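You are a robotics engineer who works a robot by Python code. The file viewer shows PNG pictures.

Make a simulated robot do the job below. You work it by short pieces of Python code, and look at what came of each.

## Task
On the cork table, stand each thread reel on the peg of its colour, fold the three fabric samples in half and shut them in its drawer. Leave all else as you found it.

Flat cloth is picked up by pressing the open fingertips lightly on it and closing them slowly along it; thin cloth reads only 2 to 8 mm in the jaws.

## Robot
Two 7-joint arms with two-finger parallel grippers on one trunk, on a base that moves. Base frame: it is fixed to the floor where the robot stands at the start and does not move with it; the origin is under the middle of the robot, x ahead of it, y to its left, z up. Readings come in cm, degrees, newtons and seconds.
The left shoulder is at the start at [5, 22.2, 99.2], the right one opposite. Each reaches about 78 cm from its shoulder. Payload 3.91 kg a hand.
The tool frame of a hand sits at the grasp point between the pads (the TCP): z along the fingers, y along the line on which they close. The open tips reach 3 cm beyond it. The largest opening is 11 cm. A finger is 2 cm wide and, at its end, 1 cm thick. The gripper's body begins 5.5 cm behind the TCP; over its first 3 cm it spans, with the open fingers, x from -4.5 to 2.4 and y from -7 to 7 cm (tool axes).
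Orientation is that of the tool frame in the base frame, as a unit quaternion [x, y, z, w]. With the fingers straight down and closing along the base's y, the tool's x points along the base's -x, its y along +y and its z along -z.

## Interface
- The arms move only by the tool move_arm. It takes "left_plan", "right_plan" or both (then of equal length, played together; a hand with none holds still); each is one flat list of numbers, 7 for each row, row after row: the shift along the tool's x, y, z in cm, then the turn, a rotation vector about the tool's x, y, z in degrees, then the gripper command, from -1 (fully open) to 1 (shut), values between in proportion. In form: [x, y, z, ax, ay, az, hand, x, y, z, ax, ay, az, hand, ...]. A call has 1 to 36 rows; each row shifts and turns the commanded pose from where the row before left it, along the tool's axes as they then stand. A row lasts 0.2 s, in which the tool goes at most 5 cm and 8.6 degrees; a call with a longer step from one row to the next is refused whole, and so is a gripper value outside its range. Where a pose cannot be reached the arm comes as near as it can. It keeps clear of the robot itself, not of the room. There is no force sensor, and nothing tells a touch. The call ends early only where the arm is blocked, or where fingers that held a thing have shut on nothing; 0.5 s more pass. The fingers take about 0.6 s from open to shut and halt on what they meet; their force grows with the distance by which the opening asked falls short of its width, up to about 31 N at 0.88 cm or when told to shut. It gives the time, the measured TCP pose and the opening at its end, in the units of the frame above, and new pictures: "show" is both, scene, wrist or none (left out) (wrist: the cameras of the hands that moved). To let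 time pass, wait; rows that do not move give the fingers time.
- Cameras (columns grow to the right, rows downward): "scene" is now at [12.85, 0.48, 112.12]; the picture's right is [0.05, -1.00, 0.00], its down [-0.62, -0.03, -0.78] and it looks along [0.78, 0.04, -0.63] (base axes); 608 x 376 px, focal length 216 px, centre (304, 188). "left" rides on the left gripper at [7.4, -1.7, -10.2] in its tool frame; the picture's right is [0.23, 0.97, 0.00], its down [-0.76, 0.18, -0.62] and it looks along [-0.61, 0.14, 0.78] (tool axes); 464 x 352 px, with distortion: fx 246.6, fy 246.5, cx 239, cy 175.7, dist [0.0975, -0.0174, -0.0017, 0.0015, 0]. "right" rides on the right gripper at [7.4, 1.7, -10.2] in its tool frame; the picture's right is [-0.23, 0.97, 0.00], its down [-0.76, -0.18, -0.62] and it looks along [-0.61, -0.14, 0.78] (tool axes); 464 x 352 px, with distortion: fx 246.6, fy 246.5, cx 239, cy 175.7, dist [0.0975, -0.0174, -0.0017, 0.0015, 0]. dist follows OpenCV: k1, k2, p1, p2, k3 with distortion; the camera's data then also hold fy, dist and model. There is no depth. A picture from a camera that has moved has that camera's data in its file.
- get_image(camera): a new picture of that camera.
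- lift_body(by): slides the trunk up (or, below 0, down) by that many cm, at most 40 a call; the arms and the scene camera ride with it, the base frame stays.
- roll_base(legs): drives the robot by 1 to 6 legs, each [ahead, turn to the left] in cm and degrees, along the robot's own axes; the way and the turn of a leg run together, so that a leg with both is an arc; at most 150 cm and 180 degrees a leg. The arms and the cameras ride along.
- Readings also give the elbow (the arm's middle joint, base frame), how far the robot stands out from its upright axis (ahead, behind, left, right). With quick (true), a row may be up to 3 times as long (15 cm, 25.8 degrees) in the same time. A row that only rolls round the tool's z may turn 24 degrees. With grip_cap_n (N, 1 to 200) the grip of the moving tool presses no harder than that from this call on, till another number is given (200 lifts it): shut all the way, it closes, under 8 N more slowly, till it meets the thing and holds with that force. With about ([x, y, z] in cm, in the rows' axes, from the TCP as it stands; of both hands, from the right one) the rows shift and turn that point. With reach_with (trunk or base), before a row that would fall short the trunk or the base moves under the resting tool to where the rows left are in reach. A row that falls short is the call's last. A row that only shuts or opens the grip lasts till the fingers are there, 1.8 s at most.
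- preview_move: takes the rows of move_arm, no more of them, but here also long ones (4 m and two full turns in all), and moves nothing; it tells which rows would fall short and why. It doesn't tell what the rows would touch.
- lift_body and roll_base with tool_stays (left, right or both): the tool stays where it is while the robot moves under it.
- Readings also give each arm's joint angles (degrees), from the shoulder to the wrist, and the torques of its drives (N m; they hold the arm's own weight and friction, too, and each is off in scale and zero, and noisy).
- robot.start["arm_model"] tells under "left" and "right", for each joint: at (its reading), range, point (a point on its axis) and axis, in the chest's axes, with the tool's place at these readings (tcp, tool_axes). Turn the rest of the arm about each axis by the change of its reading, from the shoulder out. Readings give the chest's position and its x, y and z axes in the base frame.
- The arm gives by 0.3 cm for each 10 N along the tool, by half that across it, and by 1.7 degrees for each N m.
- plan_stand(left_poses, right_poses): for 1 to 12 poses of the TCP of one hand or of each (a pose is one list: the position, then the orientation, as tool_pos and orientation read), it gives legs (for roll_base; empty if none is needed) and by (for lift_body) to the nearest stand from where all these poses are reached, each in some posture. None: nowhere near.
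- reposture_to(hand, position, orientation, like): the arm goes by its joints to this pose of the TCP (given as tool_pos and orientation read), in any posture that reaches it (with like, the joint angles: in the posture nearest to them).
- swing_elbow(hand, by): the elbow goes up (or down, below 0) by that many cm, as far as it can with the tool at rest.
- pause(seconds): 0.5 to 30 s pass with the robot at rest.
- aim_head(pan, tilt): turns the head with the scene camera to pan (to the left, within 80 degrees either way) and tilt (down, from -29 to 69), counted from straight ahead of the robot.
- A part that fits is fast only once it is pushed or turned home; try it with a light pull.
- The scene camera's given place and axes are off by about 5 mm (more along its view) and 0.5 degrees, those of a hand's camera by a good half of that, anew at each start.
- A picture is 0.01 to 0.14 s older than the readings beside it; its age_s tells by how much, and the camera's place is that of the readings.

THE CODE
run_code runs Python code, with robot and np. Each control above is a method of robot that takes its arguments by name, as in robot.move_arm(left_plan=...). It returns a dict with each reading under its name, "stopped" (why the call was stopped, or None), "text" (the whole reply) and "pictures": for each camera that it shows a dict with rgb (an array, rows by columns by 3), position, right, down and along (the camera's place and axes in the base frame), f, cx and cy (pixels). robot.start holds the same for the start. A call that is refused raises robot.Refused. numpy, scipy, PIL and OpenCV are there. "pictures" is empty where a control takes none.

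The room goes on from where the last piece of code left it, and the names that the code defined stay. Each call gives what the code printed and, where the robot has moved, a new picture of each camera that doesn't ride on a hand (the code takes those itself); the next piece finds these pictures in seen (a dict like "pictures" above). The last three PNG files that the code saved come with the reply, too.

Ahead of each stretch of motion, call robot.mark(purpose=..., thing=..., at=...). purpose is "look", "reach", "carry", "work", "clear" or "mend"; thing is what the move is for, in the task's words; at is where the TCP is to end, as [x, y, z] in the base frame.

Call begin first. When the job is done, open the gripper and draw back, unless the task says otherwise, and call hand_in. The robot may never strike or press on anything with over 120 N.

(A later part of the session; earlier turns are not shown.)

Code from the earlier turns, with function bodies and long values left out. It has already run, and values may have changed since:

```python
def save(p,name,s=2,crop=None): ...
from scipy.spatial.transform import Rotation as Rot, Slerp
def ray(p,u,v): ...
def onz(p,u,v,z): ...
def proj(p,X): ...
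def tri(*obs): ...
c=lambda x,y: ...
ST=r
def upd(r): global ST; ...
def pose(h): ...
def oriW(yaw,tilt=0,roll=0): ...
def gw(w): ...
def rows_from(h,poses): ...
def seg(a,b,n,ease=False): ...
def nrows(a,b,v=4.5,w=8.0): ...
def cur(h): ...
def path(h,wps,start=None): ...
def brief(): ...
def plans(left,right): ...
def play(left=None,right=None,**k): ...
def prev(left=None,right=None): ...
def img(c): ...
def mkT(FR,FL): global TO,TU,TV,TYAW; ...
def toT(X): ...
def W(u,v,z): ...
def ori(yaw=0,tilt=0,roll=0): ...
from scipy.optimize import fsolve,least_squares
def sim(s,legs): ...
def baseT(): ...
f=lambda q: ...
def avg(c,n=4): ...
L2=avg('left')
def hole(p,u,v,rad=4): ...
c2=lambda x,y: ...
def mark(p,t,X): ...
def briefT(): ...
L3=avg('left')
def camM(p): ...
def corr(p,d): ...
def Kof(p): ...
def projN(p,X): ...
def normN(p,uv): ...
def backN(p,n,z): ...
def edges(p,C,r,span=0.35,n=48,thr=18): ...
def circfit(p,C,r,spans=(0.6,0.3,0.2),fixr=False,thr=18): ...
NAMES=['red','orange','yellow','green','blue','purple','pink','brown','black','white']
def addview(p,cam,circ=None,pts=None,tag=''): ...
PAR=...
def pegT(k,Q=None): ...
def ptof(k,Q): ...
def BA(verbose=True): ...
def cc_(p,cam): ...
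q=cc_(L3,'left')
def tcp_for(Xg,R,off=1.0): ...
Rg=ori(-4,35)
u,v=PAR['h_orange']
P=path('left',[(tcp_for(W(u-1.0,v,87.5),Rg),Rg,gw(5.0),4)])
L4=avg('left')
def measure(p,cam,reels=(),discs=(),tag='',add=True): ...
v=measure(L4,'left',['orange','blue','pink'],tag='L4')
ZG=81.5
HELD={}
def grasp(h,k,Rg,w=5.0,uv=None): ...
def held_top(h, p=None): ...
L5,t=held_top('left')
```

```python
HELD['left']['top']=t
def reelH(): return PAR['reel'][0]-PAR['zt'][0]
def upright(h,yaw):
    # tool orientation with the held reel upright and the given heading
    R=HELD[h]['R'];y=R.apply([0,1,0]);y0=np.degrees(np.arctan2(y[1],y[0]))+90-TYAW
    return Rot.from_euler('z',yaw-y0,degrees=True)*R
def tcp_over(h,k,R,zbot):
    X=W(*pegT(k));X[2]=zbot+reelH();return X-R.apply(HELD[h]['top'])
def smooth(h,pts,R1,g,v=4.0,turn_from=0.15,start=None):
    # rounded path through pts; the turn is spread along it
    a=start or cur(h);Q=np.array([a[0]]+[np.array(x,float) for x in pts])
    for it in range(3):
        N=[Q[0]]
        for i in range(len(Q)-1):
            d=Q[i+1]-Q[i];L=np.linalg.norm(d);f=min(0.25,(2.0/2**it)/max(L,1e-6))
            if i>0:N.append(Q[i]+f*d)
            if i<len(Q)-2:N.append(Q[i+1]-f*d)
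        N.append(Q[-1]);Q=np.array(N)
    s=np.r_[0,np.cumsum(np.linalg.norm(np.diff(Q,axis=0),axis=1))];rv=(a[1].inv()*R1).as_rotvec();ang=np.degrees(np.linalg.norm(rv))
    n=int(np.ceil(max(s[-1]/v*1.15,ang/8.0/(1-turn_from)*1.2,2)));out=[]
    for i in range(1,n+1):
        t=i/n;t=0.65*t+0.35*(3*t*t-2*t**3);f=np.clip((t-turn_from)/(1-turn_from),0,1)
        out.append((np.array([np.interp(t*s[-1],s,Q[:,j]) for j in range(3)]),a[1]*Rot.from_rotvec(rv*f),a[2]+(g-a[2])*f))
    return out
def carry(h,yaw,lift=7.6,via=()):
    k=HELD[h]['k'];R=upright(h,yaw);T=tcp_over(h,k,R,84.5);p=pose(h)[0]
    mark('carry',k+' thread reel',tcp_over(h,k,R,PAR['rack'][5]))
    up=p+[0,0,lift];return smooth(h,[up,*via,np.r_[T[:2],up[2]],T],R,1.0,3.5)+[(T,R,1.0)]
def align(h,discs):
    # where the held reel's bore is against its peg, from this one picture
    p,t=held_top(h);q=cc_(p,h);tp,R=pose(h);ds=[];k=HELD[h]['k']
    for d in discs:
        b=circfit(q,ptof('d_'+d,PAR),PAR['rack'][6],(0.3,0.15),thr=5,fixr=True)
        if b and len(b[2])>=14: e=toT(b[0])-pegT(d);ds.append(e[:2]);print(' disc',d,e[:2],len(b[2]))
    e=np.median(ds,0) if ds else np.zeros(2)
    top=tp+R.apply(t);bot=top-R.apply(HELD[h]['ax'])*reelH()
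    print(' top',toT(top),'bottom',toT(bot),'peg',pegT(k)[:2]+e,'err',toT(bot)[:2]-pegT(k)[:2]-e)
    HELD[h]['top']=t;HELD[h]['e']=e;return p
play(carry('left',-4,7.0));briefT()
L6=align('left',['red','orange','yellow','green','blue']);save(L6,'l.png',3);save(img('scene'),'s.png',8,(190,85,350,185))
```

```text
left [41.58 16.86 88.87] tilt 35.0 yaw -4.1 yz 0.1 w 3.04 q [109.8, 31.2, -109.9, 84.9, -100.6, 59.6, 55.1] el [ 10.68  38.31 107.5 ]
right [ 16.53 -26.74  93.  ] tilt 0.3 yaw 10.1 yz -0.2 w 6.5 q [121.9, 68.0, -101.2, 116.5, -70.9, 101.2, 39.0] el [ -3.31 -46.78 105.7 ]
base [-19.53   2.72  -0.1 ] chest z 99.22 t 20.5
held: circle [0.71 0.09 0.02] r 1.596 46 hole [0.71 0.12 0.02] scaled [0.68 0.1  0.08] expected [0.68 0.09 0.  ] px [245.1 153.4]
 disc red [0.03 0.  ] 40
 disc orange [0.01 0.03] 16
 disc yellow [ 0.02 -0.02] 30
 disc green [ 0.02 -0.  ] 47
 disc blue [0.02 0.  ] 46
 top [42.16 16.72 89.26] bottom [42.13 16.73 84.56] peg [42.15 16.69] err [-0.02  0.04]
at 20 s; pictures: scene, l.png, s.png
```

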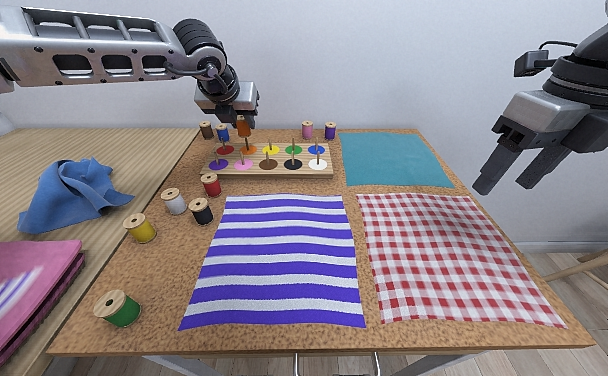

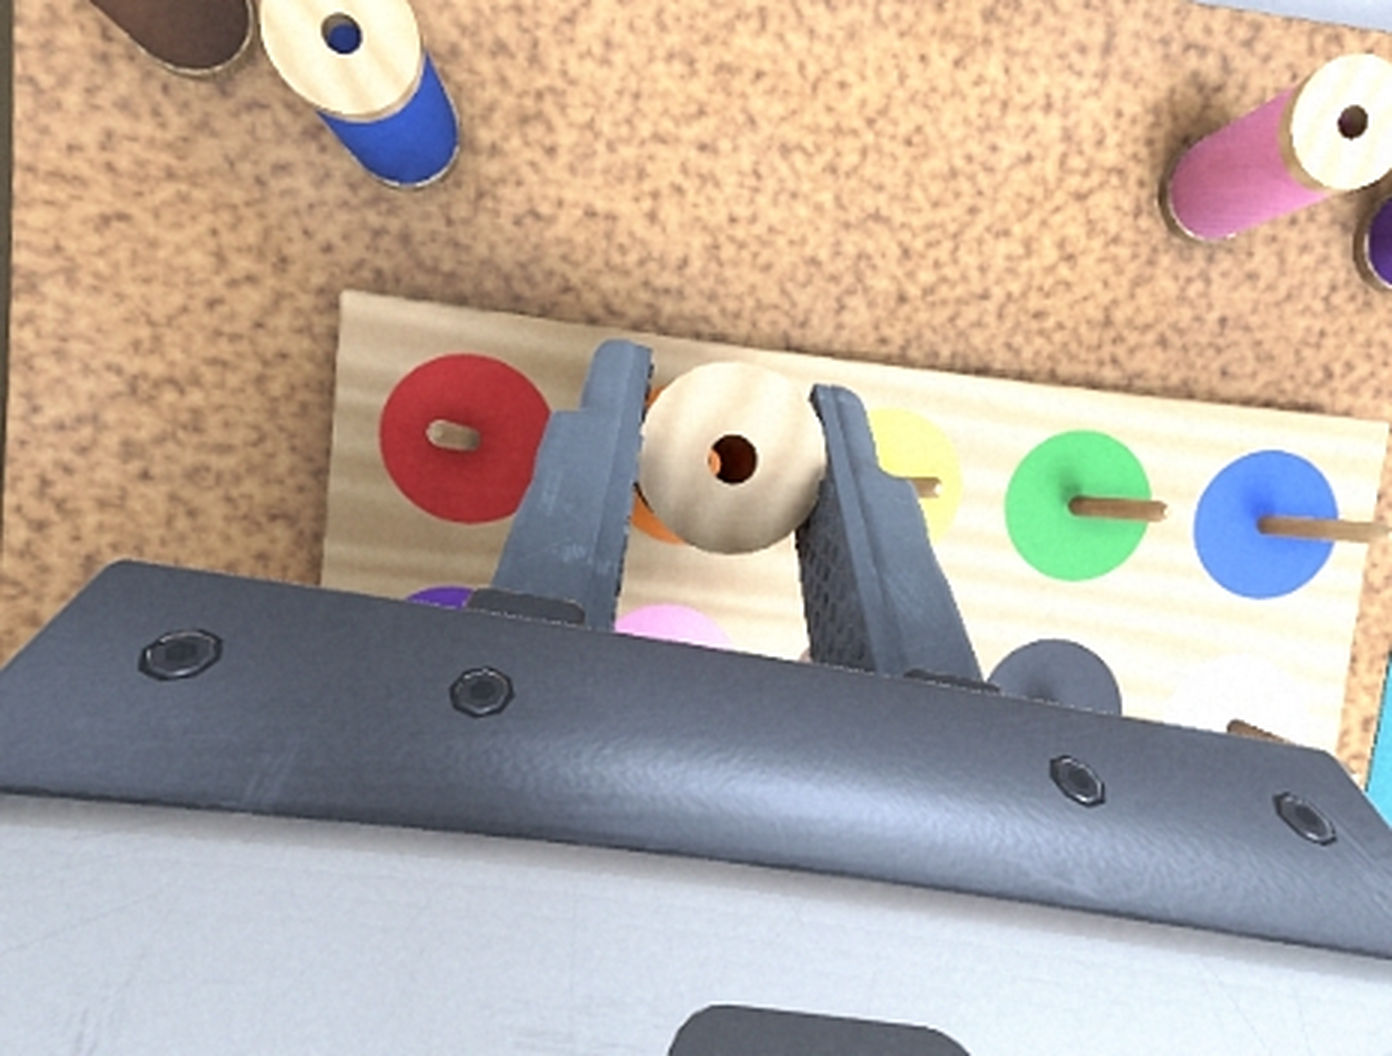

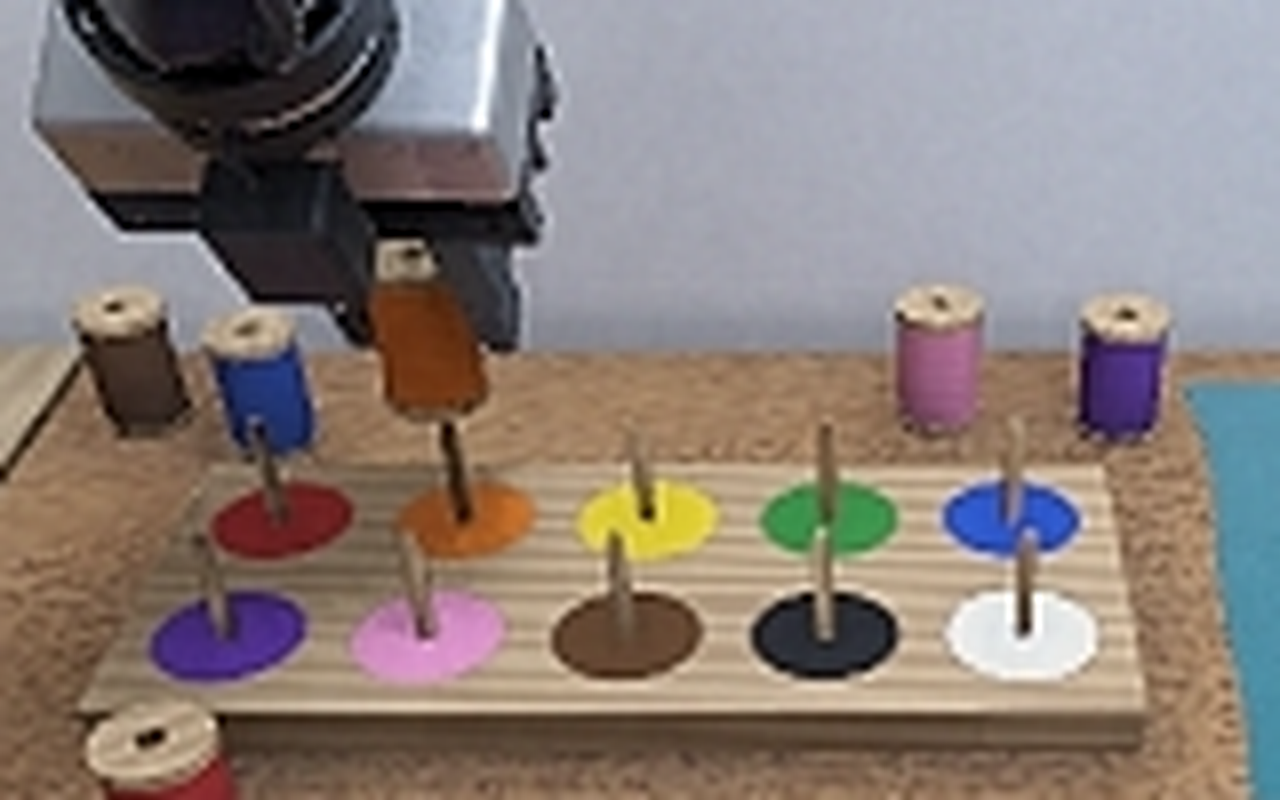

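```python
def insert(h,yaw):
    k=HELD[h]['k'];R=upright(h,yaw);e=HELD[h].get('e',np.zeros(2));d=np.r_[e[0]*TU+e[1]*TV,0]
    P=[(tcp_over(h,k,R,z)+d,R,1.0) for z in (84.2,83.6,82.8,81.7,80.7,PAR['rack'][5]+0.05)]
    play(**{h:P});t0=HELD[h]['top'];p,t=held_top(h);tp,Rr=pose(h);print('top now',toT(tp+Rr.apply(t)),'peg',pegT(k),'slip',t-t0,'w',ST[h+'_grip_width']);return p
L7=insert('left',-4);briefT();save(L7,'l.png',2);save(img('scene'),'s.png',8,(190,85,350,185))
```

```text
held: circle [0.72 0.07 0.03] r 1.596 45 hole [0.71 0.08 0.02] scaled [0.68 0.08 0.08] expected [0.71 0.11 0.02] px [244.4 153.4]
top now [42.22 16.67 84.94] peg [42.13 16.68 80.22] slip [ 0.   -0.03  0.  ] w 3.04
left [41.64 16.79 84.54] tilt 35.7 yaw -4.2 yz 0.1 w 3.04 q [105.5, 31.1, -111.7, 86.0, -106.3, 55.8, 59.3] el [ 11.22  38.3  105.6 ]
right [ 16.53 -26.73  93.01] tilt 0.1 yaw 10.1 yz -0.1 w 6.5 q [122.0, 68.0, -101.2, 116.5, -70.9, 101.2, 39.0] el [ -3.31 -46.78 105.8 ]
base [-19.53   2.72  -0.1 ] chest z 99.22 t 22.1
at 22 s; pictures: scene, l.png, s.png
```

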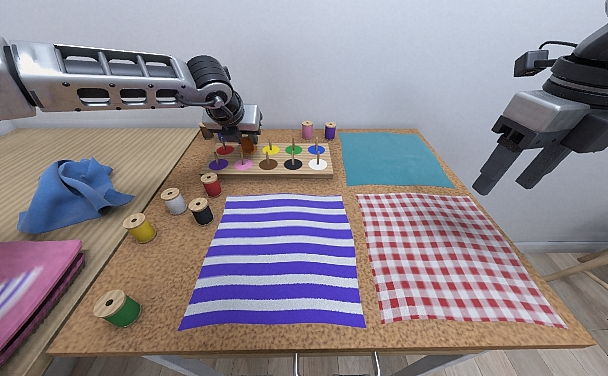

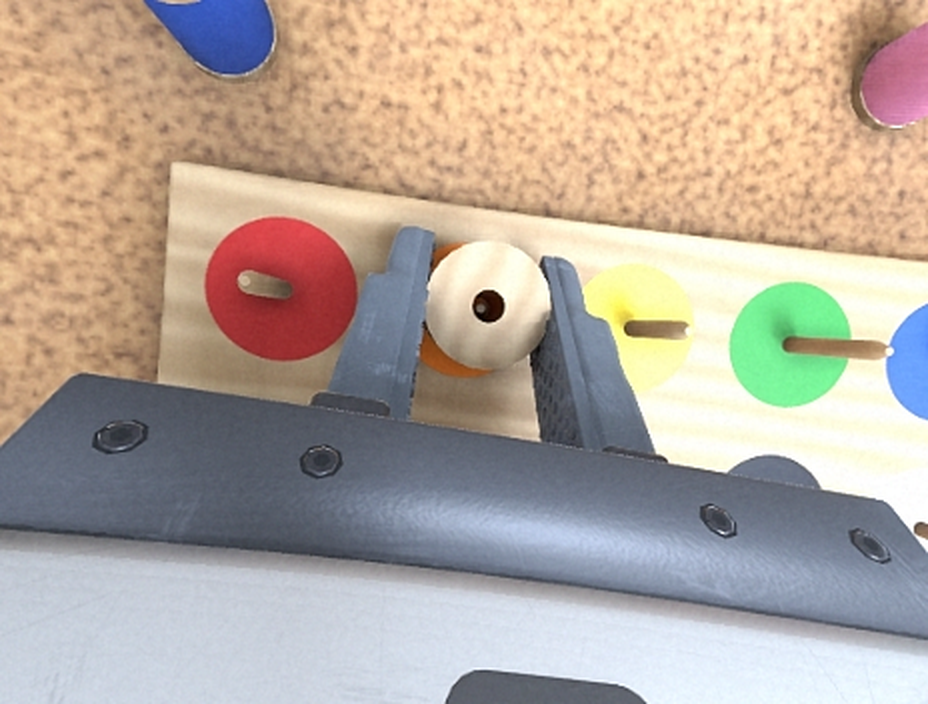

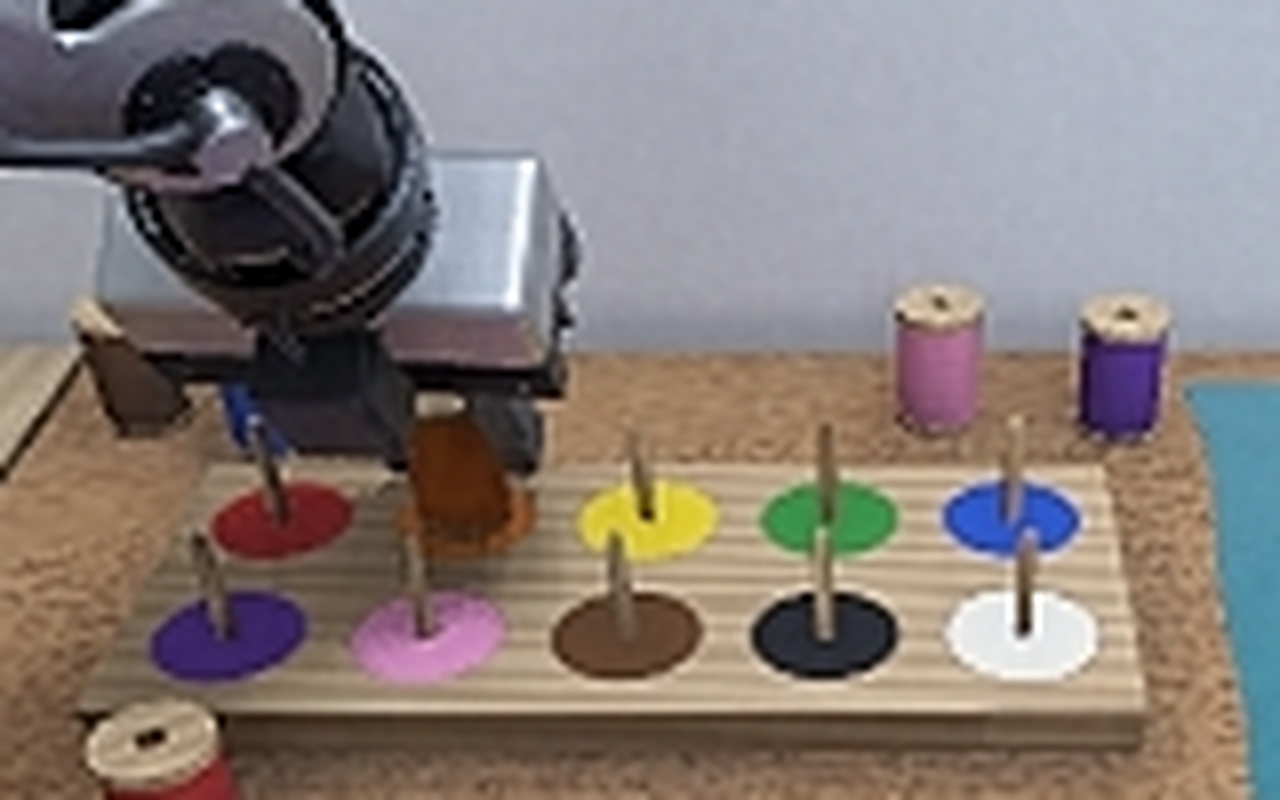

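```python
def release(h,w=4.2):
    k=HELD[h]['k'];p,R=pose(h);mark('clear',k+' thread reel',p+[0,0,5]);play(**{h:[(p,R,gw(w))]*1})
def hoverpath(h,k,Rg,w,up=4.8,via=()):
    u,v=PAR['h_'+k];p=pose(h)[0];T=tcp_for(W(u-0.3,v,86.6),Rg)
    pts=([p+[0,0,up]] if up else [])+list(via)+[T+[0,0,2.2],T]
    return smooth(h,pts,Rg,gw(w),4.0,turn_from=0.2 if up else 0)
def look(h,k):
    p=avg(h,2);q=cc_(p,h);b=circfit(q,ptof('r_'+k,PAR),PAR['reel'][1],(0.5,0.25,0.12),thr=6)
    hh=hole(p,*proj(q,b[0]),rad=11);Ch=toT(onz(q,*hh,PAR['reel'][0]));print(k,'circle',toT(b[0]),round(b[1],3),len(b[2]),'hole',Ch,'was',PAR['h_'+k]);return p,(toT(b[0])[:2]+Ch[:2])/2
release('left')
Rg=ori(-10,35);mark('reach','brown thread reel',tcp_for(W(*PAR['h_brown'],ZG),Rg))
P=hoverpath('left','brown',Rg,3.9);play(P);briefT()
L8,uv=look('left','brown');_,uvb=look('left','blue');print(uvb-uv);save(L8,'l.png',2)
```

```text
left [51.31 30.93 87.38] tilt 34.8 yaw -10.1 yz 0.4 w 3.94 q [98.1, 29.9, -101.5, 43.8, -81.6, 55.2, 3.8] el [ 12.13  37.57 102.6 ]
right [ 16.52 -26.73  93.02] tilt 0.1 yaw 10.1 yz -0.1 w 6.5 q [122.0, 68.0, -101.2, 116.5, -70.9, 101.2, 39.0] el [ -3.31 -46.78 105.8 ]
base [-19.54   2.71  -0.1 ] chest z 99.22 t 24.5
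brown circle [52.26 30.74 82.72] 1.604 44 hole [52.25 30.74 82.72] was [52.23 30.79]
blue circle [50.49 25.46 82.72] 1.606 29 hole [50.04 26.58 82.72] was [50.48 25.5 ]
[-1.99 -4.72]
at 25 s; pictures: scene, l.png
```

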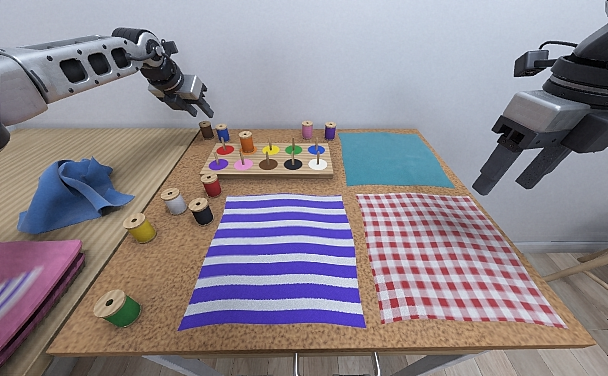

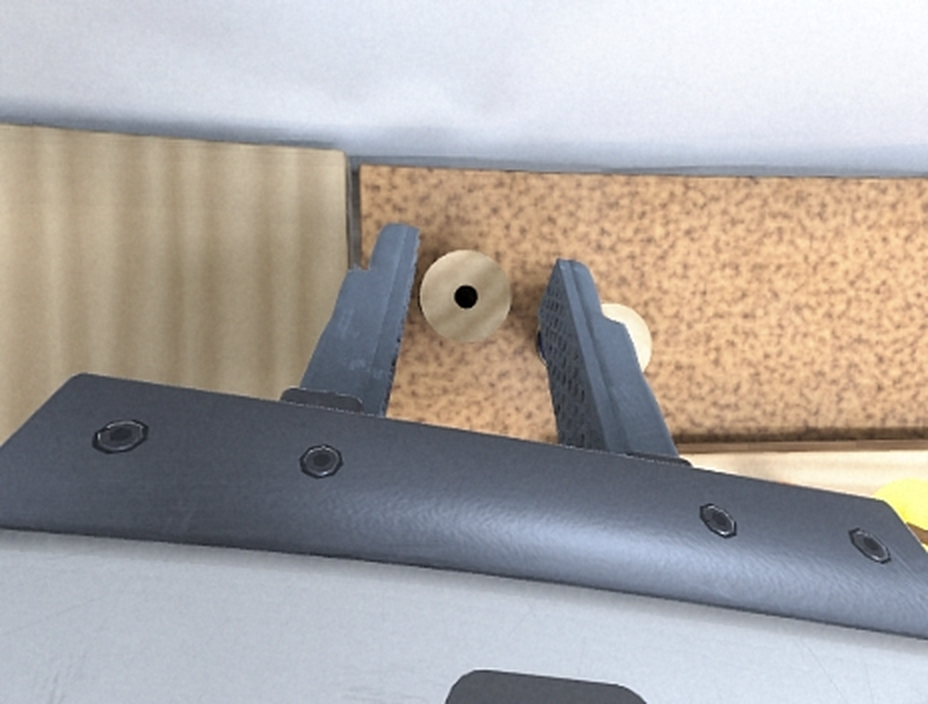

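```python
YOFF={'left':0.09,'right':0.0}
def grasp(h,k,Rg,w=4.6,uv=None):
    u,v=PAR['h_'+k] if uv is None else uv;T=tcp_for(W(u,v,ZG),Rg)-Rg.apply([0,YOFF[h],0])
    P=[(T+[0,0,dz],Rg,gw(w)) for dz in (3.6,1.8,0.5,0)]+[(T,Rg,1.0)]
    r=play(**{h:P},grip_cap_n=14);print('grip',ST[h+'_grip_width'],toT(pose(h)[0])-toT(T))
    p,R=pose(h);HELD[h]=dict(k=k,R=R,top=R.inv().apply(W(u,v,PAR['reel'][0])-p),ax=R.inv().apply([0,0,1]))
    assert 2.8<ST[h+'_grip_width']<3.3 and not r['stopped']
    t0=HELD[h]['top'];pic,t=held_top(h);assert np.linalg.norm(t-t0)<0.4;HELD[h]['top']=t;return pic
def SS(): save(img('scene'),'s.png',6,(160,85,370,215))
grasp('left','brown',Rg,3.94,uv)
play(carry('left',-10,8.0));briefT()
L9=align('left',['red','yellow','green','blue','purple','pink','black','white']);save(L9,'l.png',2);SS()
```

```text
grip 3.1 [0.04 0.05 0.05]
held: circle [0.65 0.1  0.03] r 1.599 46 hole [ 0.61  0.1  -0.  ] scaled [0.63 0.1  0.06] expected [0.65 0.14 0.02] px [243.9 155.1]
left [35.39 10.7  88.86] tilt 35.3 yaw -10.1 yz -0.4 w 3.1 q [113.0, 29.2, -109.9, 98.9, -103.7, 61.5, 65.6] el [ 10.62  37.33 109.1 ]
right [ 16.52 -26.72  93.02] tilt 0.1 yaw 10.1 yz -0.1 w 6.5 q [122.0, 68.0, -101.2, 116.4, -70.9, 101.2, 39.0] el [ -3.31 -46.78 105.7 ]
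base [-19.53   2.72  -0.1 ] chest z 99.19 t 29.0
held: circle [0.64 0.11 0.02] r 1.603 45 hole [0.65 0.12 0.02] scaled [0.64 0.11 0.03] expected [0.63 0.1  0.01] px [244.3 154.1]
 disc red [-0.01 -0.02] 45
 disc yellow [-0.02 -0.01] 48
 disc green [-0.02 -0.02] 48
 disc blue [-0.02 -0.03] 47
 disc purple [-0.01 -0.01] 48
 disc pink [-0.02 -0.  ] 37
 disc black [-0.02 -0.02] 29
 disc white [0.02 0.01] 17
 top [35.9  10.49 89.22] bottom [35.9  10.49 84.52] peg [35.78 10.62] err [ 0.12 -0.13]
at 29 s; pictures: scene, l.png, s.png
```

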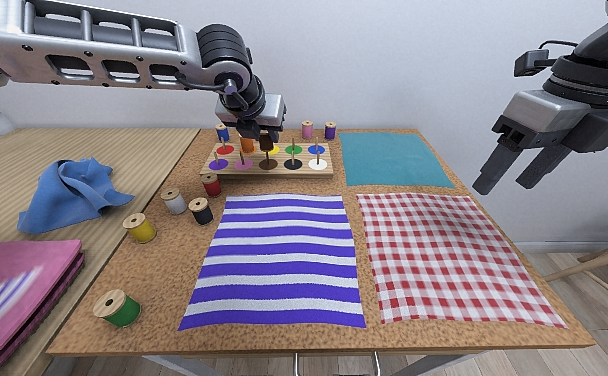

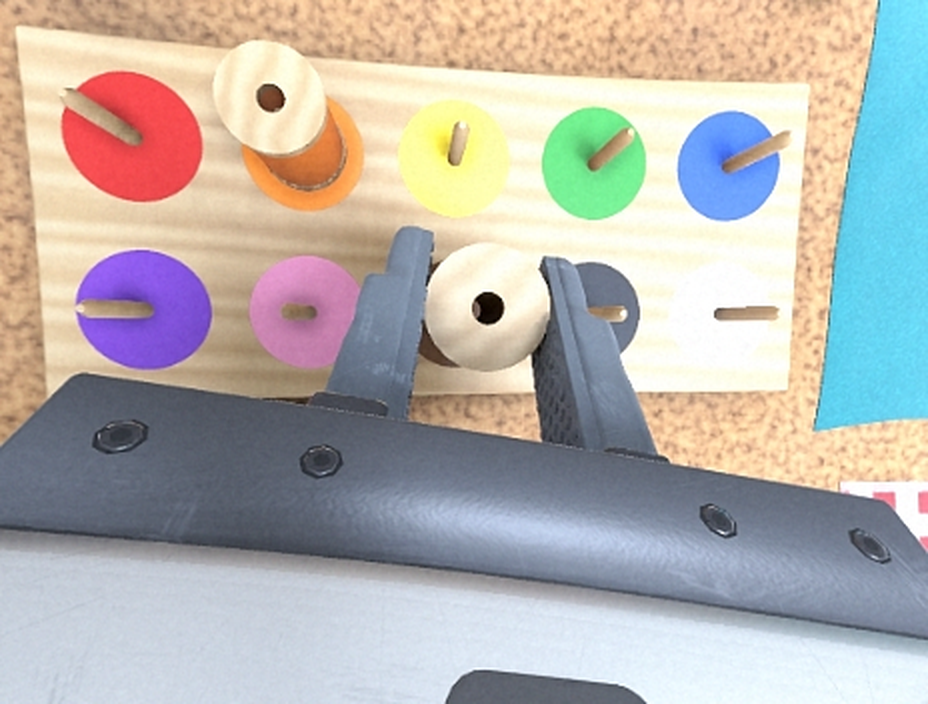

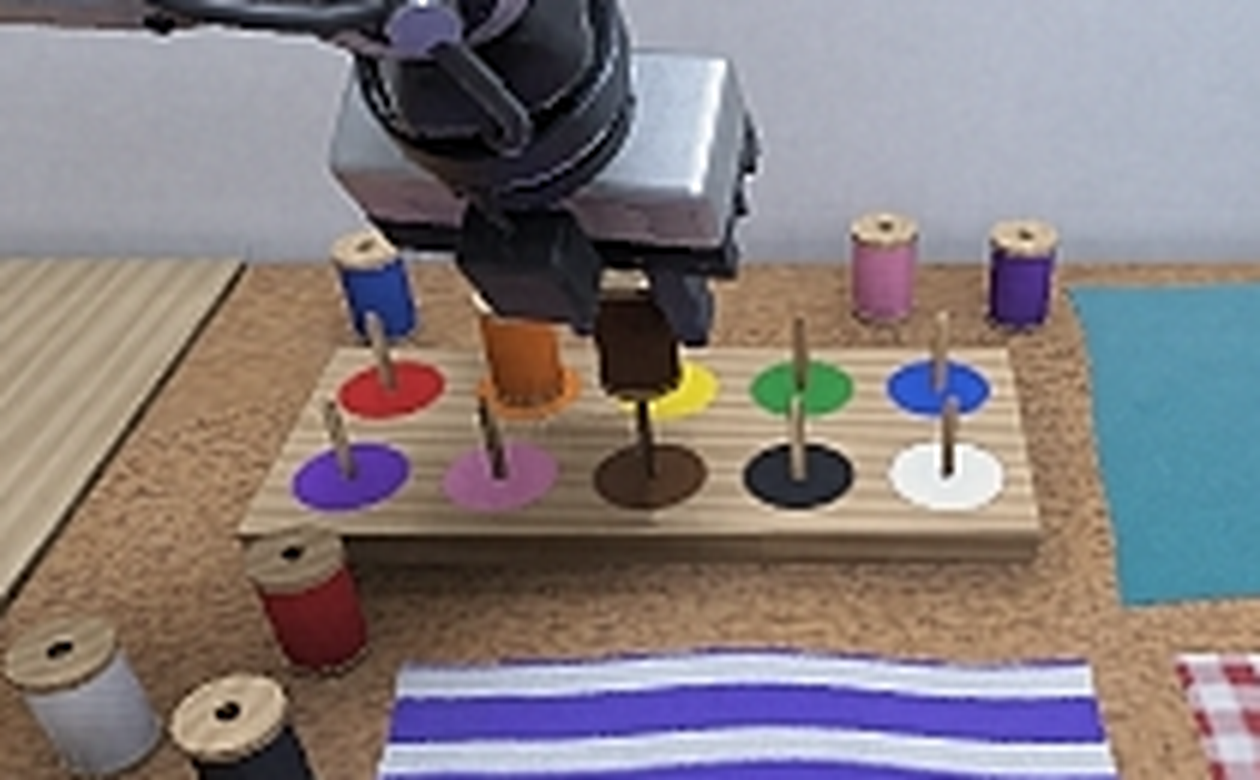

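```python
L10=insert('left',-10);briefT();save(L10,'l.png',2);SS()
```

```text
held: circle [0.65 0.09 0.02] r 1.598 46 hole [0.64 0.1  0.02] scaled [0.62 0.1  0.06] expected [0.64 0.11 0.02] px [244.1 154.2]
top now [35.81 10.68 84.96] peg [35.8  10.64 80.22] slip [-0.   -0.02 -0.  ] w 3.1
left [35.29 10.86 84.61] tilt 34.9 yaw -9.7 yz -0.3 w 3.1 q [108.6, 29.1, -111.9, 99.9, -109.6, 59.0, 69.6] el [ 11.34  37.39 107.1 ]
right [ 16.53 -26.73  93.02] tilt 0.1 yaw 10.1 yz -0.1 w 6.5 q [122.0, 68.0, -101.2, 116.4, -70.9, 101.2, 39.0] el [ -3.31 -46.78 105.7 ]
base [-19.53   2.72  -0.1 ] chest z 99.19 t 30.7
at 31 s; pictures: scene, l.png, s.png
```

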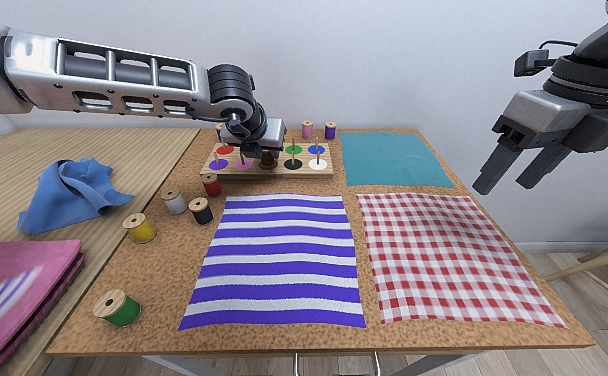

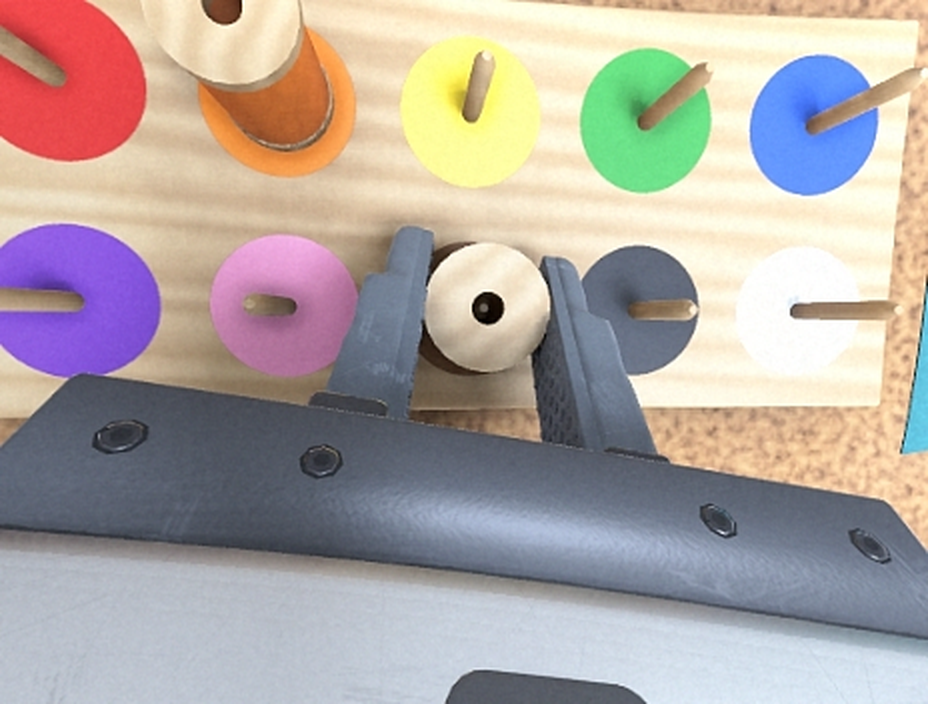

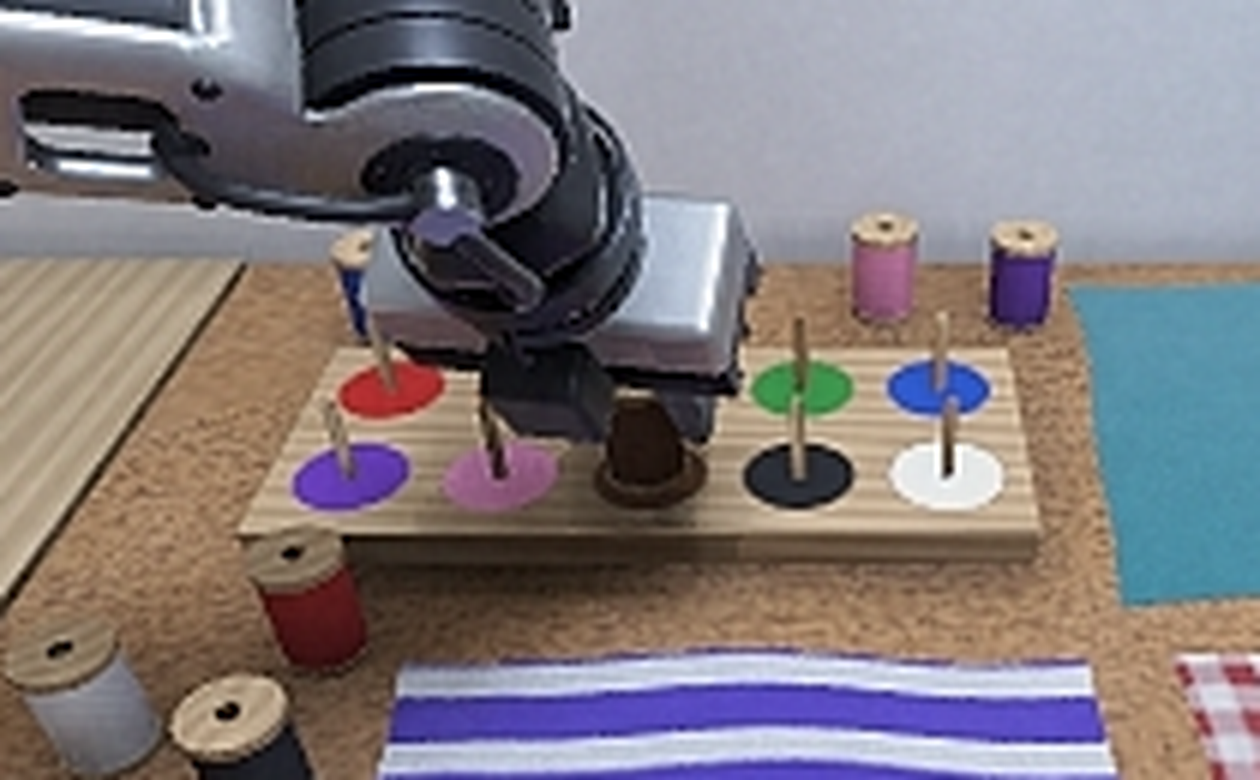

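```python
AM=robot.start['arm_model']
def fk(h,q,full=False):
    m=AM[h];T=np.eye(4);pts=[]
    for i in range(7):
        a=np.array(m['axis'][i]);p=np.array(m['point'][i]);pts.append(T[:3,:3]@p+T[:3,3])
        R=Rot.from_rotvec(a/np.linalg.norm(a)*np.radians(q[i]-m['at'][i])).as_matrix();J=np.eye(4);J[:3,:3]=R;J[:3,3]=p-R@p;T=T@J
    P=T[:3,:3]@np.array(m['tcp'])+T[:3,3];R=Rot.from_matrix(T[:3,:3]@np.array(m['tool_axes']).T)
    return (P,R,pts) if full else (P,R)
def chest(): return np.array(ST['chest position']),Rot.from_matrix(np.array(ST['chest axes']).T)
def ik(h,X,R,q0=None,ch=None):
    c0,C=ch or chest();Xc=C.inv().apply(X-c0);Rc=C.inv()*R;q0=np.array(q0 if q0 is not None else ST[h+'_joint angles'],float);rg=np.array(AM[h]['range'])
    def f(q):
        P,Q=fk(h,q);return np.r_[P-Xc,(Q.inv()*Rc).as_rotvec()*20,(q-q0)*0.001]
    s=least_squares(f,np.clip(q0,rg[:,0]+1,rg[:,1]-1),bounds=(rg[:,0],rg[:,1]));pts=fk(h,s.x,True)[2]
    return s.x.round(0),round(float(np.linalg.norm(s.fun[:6])),2),toT(c0+C.apply(pts[3])).round(0)
print(fk('left',ST['left_joint angles'])[0],chest()[1].inv().apply(pose('left')[0]-chest()[0]))
for yaw,tilt in [(-90,20),(-90,30),(-75,20),(-60,15),(-110,25)]:
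    Rg=ori(yaw,tilt);T=tcp_for(W(*PAR['h_green'],ZG),Rg);print(yaw,tilt,ik('left',T,Rg))
    P=hoverpath('left','green',Rg,4.8);prev(P+[(T,Rg,0)])
Rp=ori(17,42);T=tcp_for(W(*PAR['h_pink'],ZG),Rp);print(ik('right',T,Rp));P=hoverpath('right','pink',Rp,4.4,up=0);prev(None,P+[(T,Rp,0),(T+[0,0,8],Rp,0)])
```

```text
[ 54.71   8.56 -14.54] [ 54.72   8.61 -14.58]
-90 20 (array([ 141.,   97., -136.,  144.,  -74.,   83.,  -41.]), 1.43, array([-15.,  54.,  96.]))
left hand would fall short: row 14, 15, 16, 17 (row 14: joint 4 at its end (1 is at the shoulder); short by 1.1 cm and 3.0 degrees; the last pose is in reach with the trunk moved by -10.0 cm; with reach_with the robot looks for a place from which the rows are in reach)
-90 30 (array([ 121.,  105., -119.,  144.,  -70.,   78.,  -50.]), 0.32, array([-19.,  54.,  95.]))
left hand would fall short: row 17 (row 17: joint 4 at its end (1 is at the shoulder); short by 5.2 cm and 0.0 degrees; the last pose is in reach with the trunk moved by -5.0 cm; with reach_with the robot looks for a place from which the rows are in reach)
-75 20 (array([ 155.,  103., -147.,  144.,  -77.,   87.,  -27.]), 2.66, array([-15.,  54.,  93.]))
left hand would fall short: row 10, 11, 12, 13, 14 (row 10: joint 4 at its end (1 is at the shoulder); short by 1.2 cm and 2.0 degrees; the last pose is in reach with the trunk moved by -15.0 cm; with reach_with the robot looks for a place from which the rows are in reach)
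-60 15 (array([ 153.,   92., -147.,  144.,  -78.,   82.,   -8.]), 3.8, array([-13.,  54.,  98.]))
left hand would fall short: row 9, 10, 11, 12, 13 (row 9: joint 4 at its end (1 is at the shoulder); short by 1.4 cm and 2.0 degrees; the last pose is in reach with the trunk moved by -15.0 cm; with reach_with the robot looks for a place from which the rows are in reach)
-110 25 (array([ 112.,   94., -110.,  142.,  -67.,   80.,  -63.]), 0.0, array([-14.,  54.,  99.]))
every row is in reach
(array([  92.,   -0., -107.,   36.,  -93.,   43.,   26.]), 0.0, array([ 15., -18., 100.]))
every row is in reach
at 31 s; pictures: scene
```

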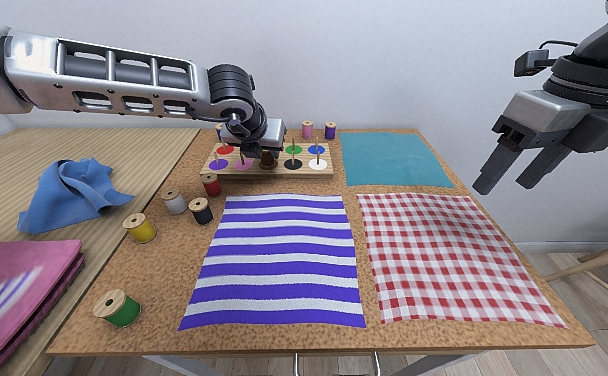

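```python
Rgreen=ori(-113,30);Rp=ori(17,42)
release('left')
PLh=hoverpath('left','green',Rgreen,4.8);PRh=hoverpath('right','pink',Rp,4.4,up=0)
PRh=[cur('right')]*max(0,len(PLh)-len(PRh))+PRh
T=tcp_for(W(*PAR['h_green'],ZG),Rgreen)
r=prev(PLh+[(T,Rgreen,0),(T+[0,0,8],Rgreen,0)],None)
assert 'every row' in r['text']
mark('reach','pink thread reel (right hand), green thread reel (left hand)',tcp_for(W(*PAR['h_pink'],ZG),Rp))
play(PLh,PRh);briefT()
R3,uv=look('right','pink');save(R3,'r.png',2)
L11,uvg=look('left','green');save(L11,'l.png',2)
```

```text
every row is in reach
left [ 3.45 26.78 87.41] tilt 30.0 yaw -113.3 yz -0.0 w 4.8 q [114.4, 93.6, -101.9, 138.1, -54.0, 87.4, -66.2] el [-14.11  54.35  98.9 ]
right [51.67  0.8  87.32] tilt 41.8 yaw 17.1 yz 0.2 w 4.5 q [95.2, 1.0, -98.2, 38.1, -97.5, 50.1, 25.7] el [ 15.26 -18.48 101.6 ]
base [-19.53   2.72  -0.1 ] chest z 99.21 t 35.8
pink circle [52.53  0.86 82.72] 1.603 47 hole [52.52  0.85 82.72] was [52.66  0.9 ]
green circle [ 3.32 26.44 82.72] 1.601 48 hole [ 3.33 26.44 82.72] was [ 3.57 26.26]
at 36 s; pictures: scene, r.png, l.png
```

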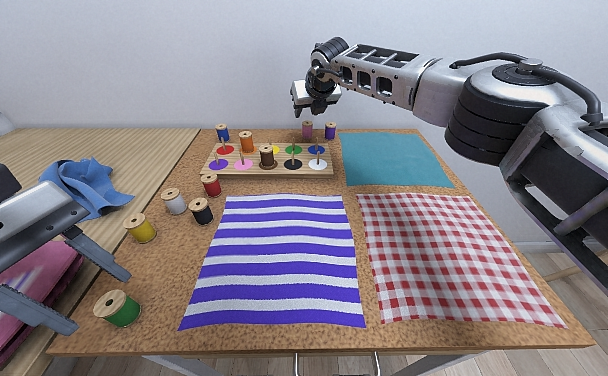

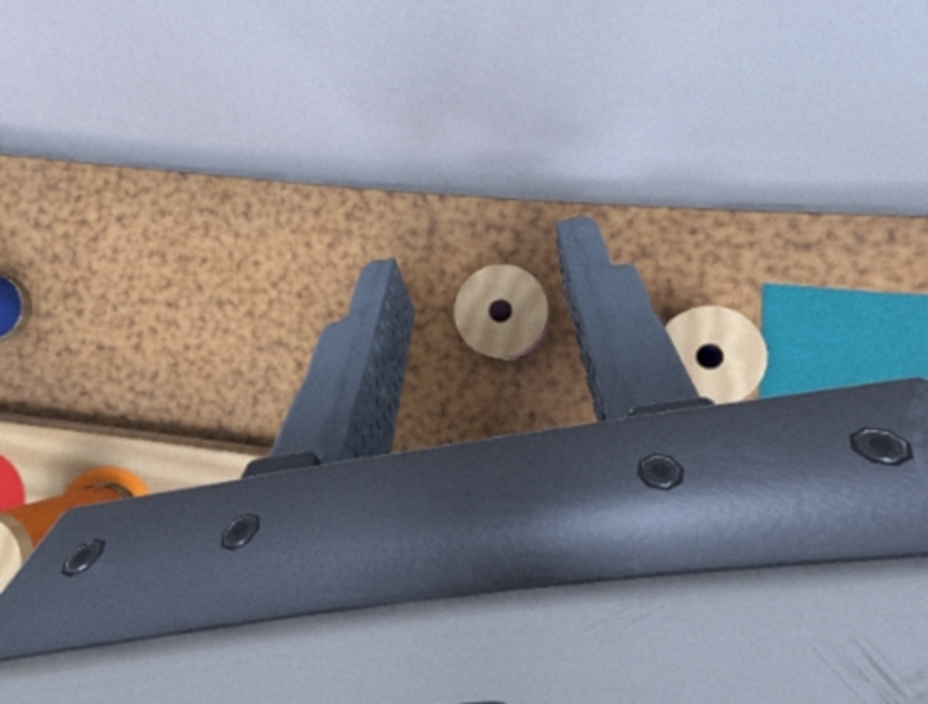

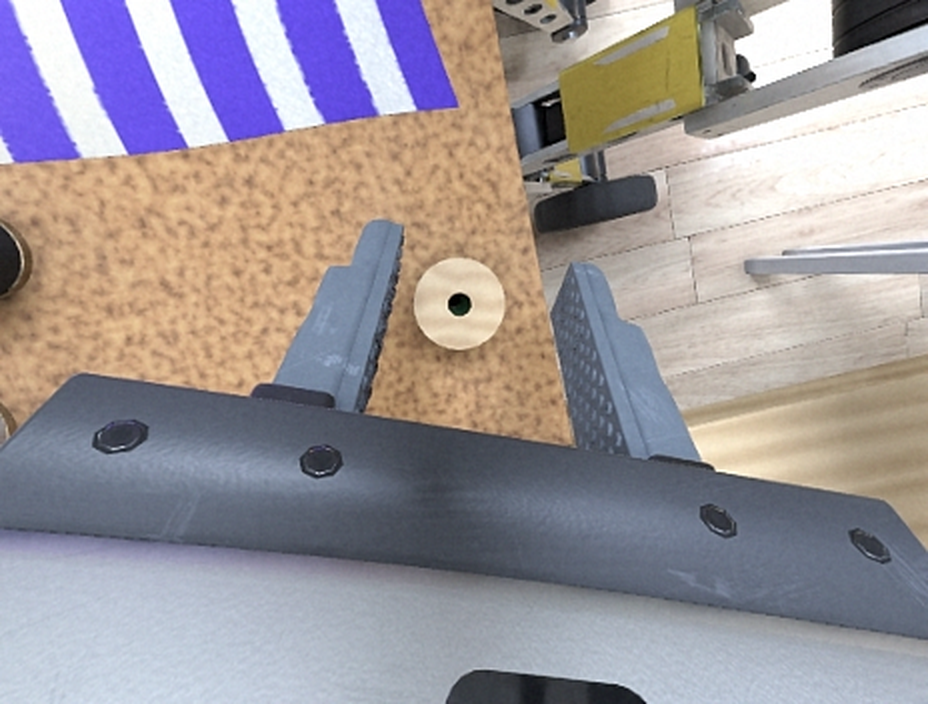

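```python
_,uvp=look('right','purple')
grasp('right','pink',Rp,4.5,uv)
P=carry('right',10,8.0);r=prev(None,P);assert 'every row' in r['text']
play(None,P);briefT()
R4=align('right',['red','yellow','green','blue','purple','black','white']);save(R4,'r.png',2);SS()
```

```text
purple circle [51.8  -5.89 82.72] 1.59 33 hole [51.78 -5.88 82.72] was [51.9  -5.82]
grip 3.1 [ 0.08 -0.05  0.01]
held: circle [0.75 0.02 0.04] r 1.594 48 hole [0.73 0.02 0.02] scaled [0.71 0.01 0.1 ] expected [ 0.77 -0.07  0.05] px [236.6 148.9]
every row is in reach
left [ 3.44 26.81 87.42] tilt 30.1 yaw -113.1 yz -0.1 w 4.8 q [114.4, 93.6, -101.9, 138.2, -54.1, 87.3, -66.1] el [-14.11  54.35  98.9 ]
right [35.19 16.65 88.77] tilt 42.2 yaw 10.1 yz -0.1 w 3.08 q [106.9, -10.5, -105.1, 68.6, -109.5, 65.6, 77.9] el [ 13.37 -12.57 107.1 ]
base [-19.53   2.72  -0.1 ] chest z 99.24 t 40.7
held: circle [0.74 0.02 0.03] r 1.59 48 hole [0.72 0.04 0.01] scaled [0.68 0.01 0.11] expected [0.74 0.02 0.03] px [236.8 148.8]
 disc red [-0.08 -0.03] 47
 disc yellow [-0.1  -0.01] 48
 disc green [-0.11 -0.  ] 46
 disc purple [-0.07 -0.04] 24
 disc black [-0.12  0.03] 46
 top [35.74 16.72 89.25] bottom [35.75 16.71 84.55] peg [35.64 16.62] err [0.11 0.1 ]
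at 41 s; pictures: scene, r.png, s.png
```

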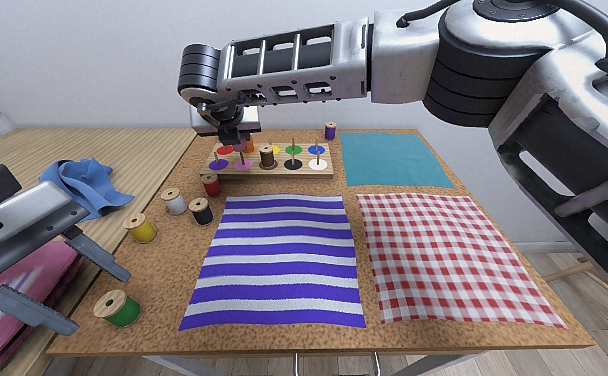

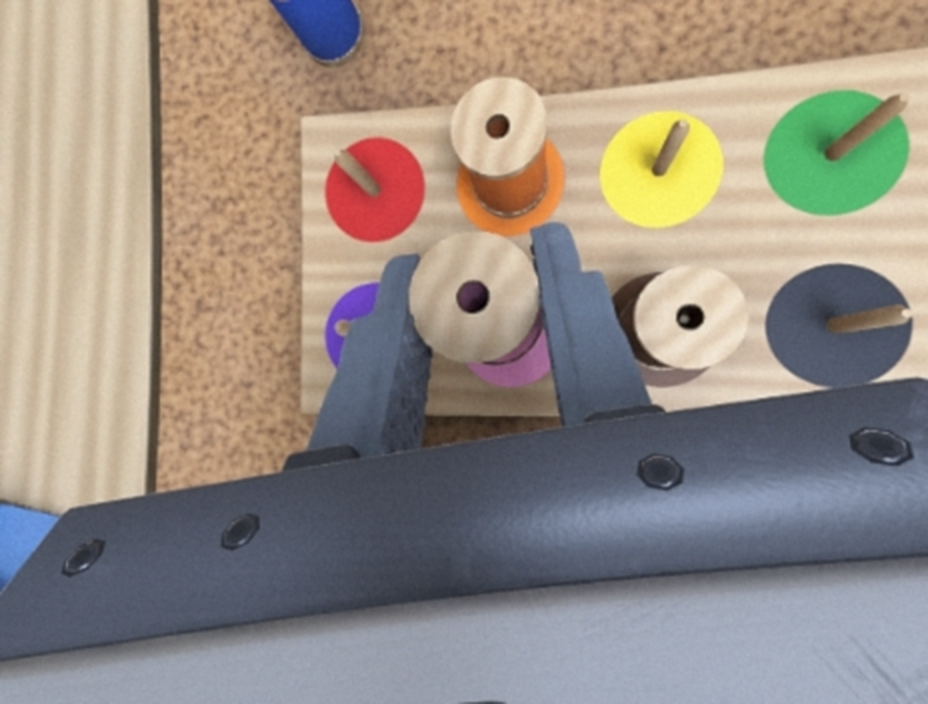

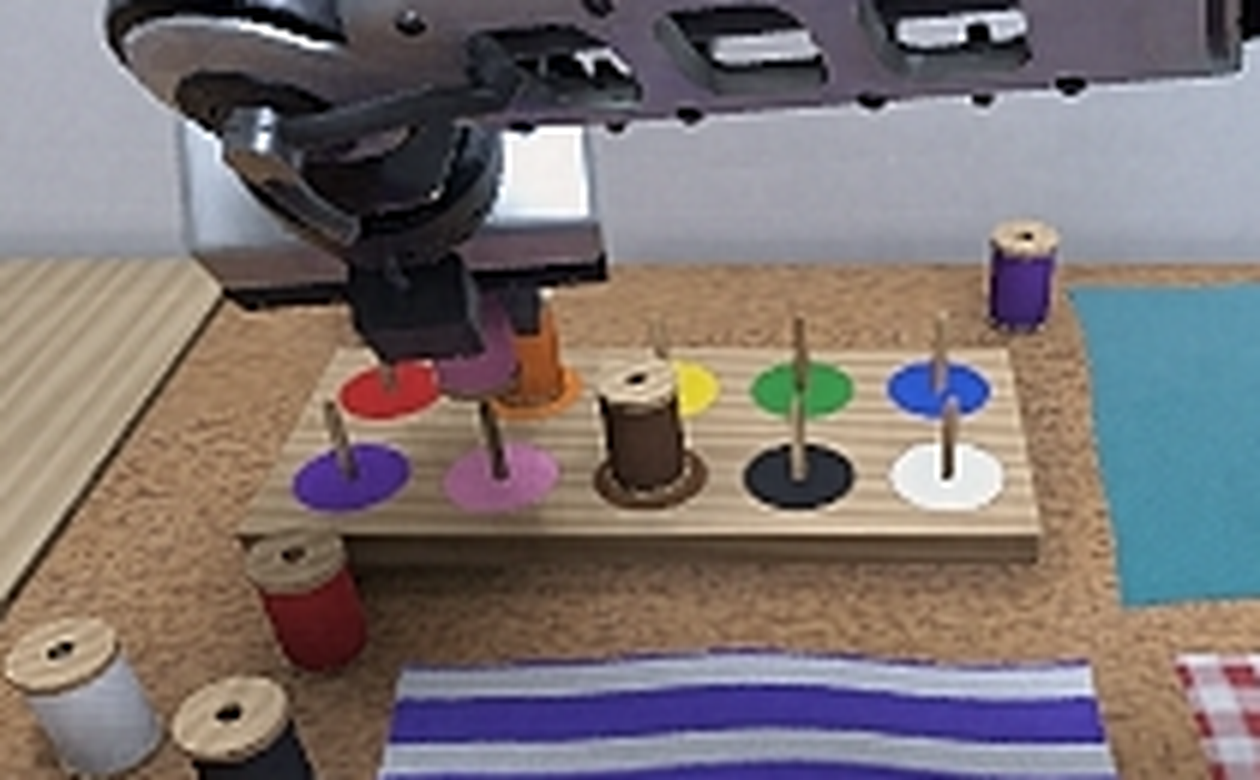

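```python
def insert(h,yaw):
    k=HELD[h]['k'];R=upright(h,yaw);e=HELD[h].get('e',np.zeros(2));d=np.r_[e[0]*TU+e[1]*TV,0]
    P=[(tcp_over(h,k,R,z)+d,R,1.0) for z in (84.2,83.6,82.8,81.7,80.7,PAR['rack'][5]+0.05)]
    r=play(**{h:P});t0=HELD[h]['top'];p,t=held_top(h);tp,Rr=pose(h);X=toT(tp+Rr.apply(t));print('top now',X,'peg',pegT(k),'slip',t-t0,'w',ST[h+'_grip_width'])
    save(p,'i.png',4,(160,90,330,220))
    assert not r['stopped'] and np.linalg.norm(t-t0)<0.12 and X[2]<85.2
    return p
YOFF['right']=0.02
insert('right',10)
release('right',4.1)
Rp=ori(10,36);PAR['h_purple']=uvp.copy();T=tcp_for(W(*uvp,ZG),Rp);mark('reach','purple thread reel',T)
P=hoverpath('right','purple',Rp,4.8);r=prev(None,P+[(T,Rp,0),(T+[0,0,8],Rp,0)]);assert 'every row' in r['text']
play(None,P);briefT()
R5,uv=look('right','purple');save(R5,'r.png',2);SS()
```

```text
held: circle [0.74 0.01 0.03] r 1.588 48 hole [0.73 0.02 0.02] scaled [ 0.67 -0.    0.13] expected [0.73 0.03 0.02] px [236.7 148.7]
top now [35.62 16.61 84.93] peg [35.75 16.63 80.22] slip [ 0.   -0.01  0.  ] w 3.08
every row is in reach
left [ 3.43 26.78 87.44] tilt 30.1 yaw -113.1 yz -0.1 w 4.8 q [114.5, 93.6, -101.7, 138.1, -53.9, 87.5, -66.0] el [-14.11  54.35  98.8 ]
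right [50.98 -5.88 87.37] tilt 36.4 yaw 10.1 yz -0.3 w 4.68 q [98.0, 8.8, -101.4, 44.1, -94.1, 55.9, 29.7] el [ 14.96 -22.54 102.9 ]
base [-19.53   2.72  -0.1 ] chest z 99.13 t 45.3
purple circle [51.76 -5.87 82.72] 1.6 48 hole [51.76 -5.87 82.72] was [51.79 -5.88]
at 45 s; pictures: scene, i.png, r.png, s.png
```

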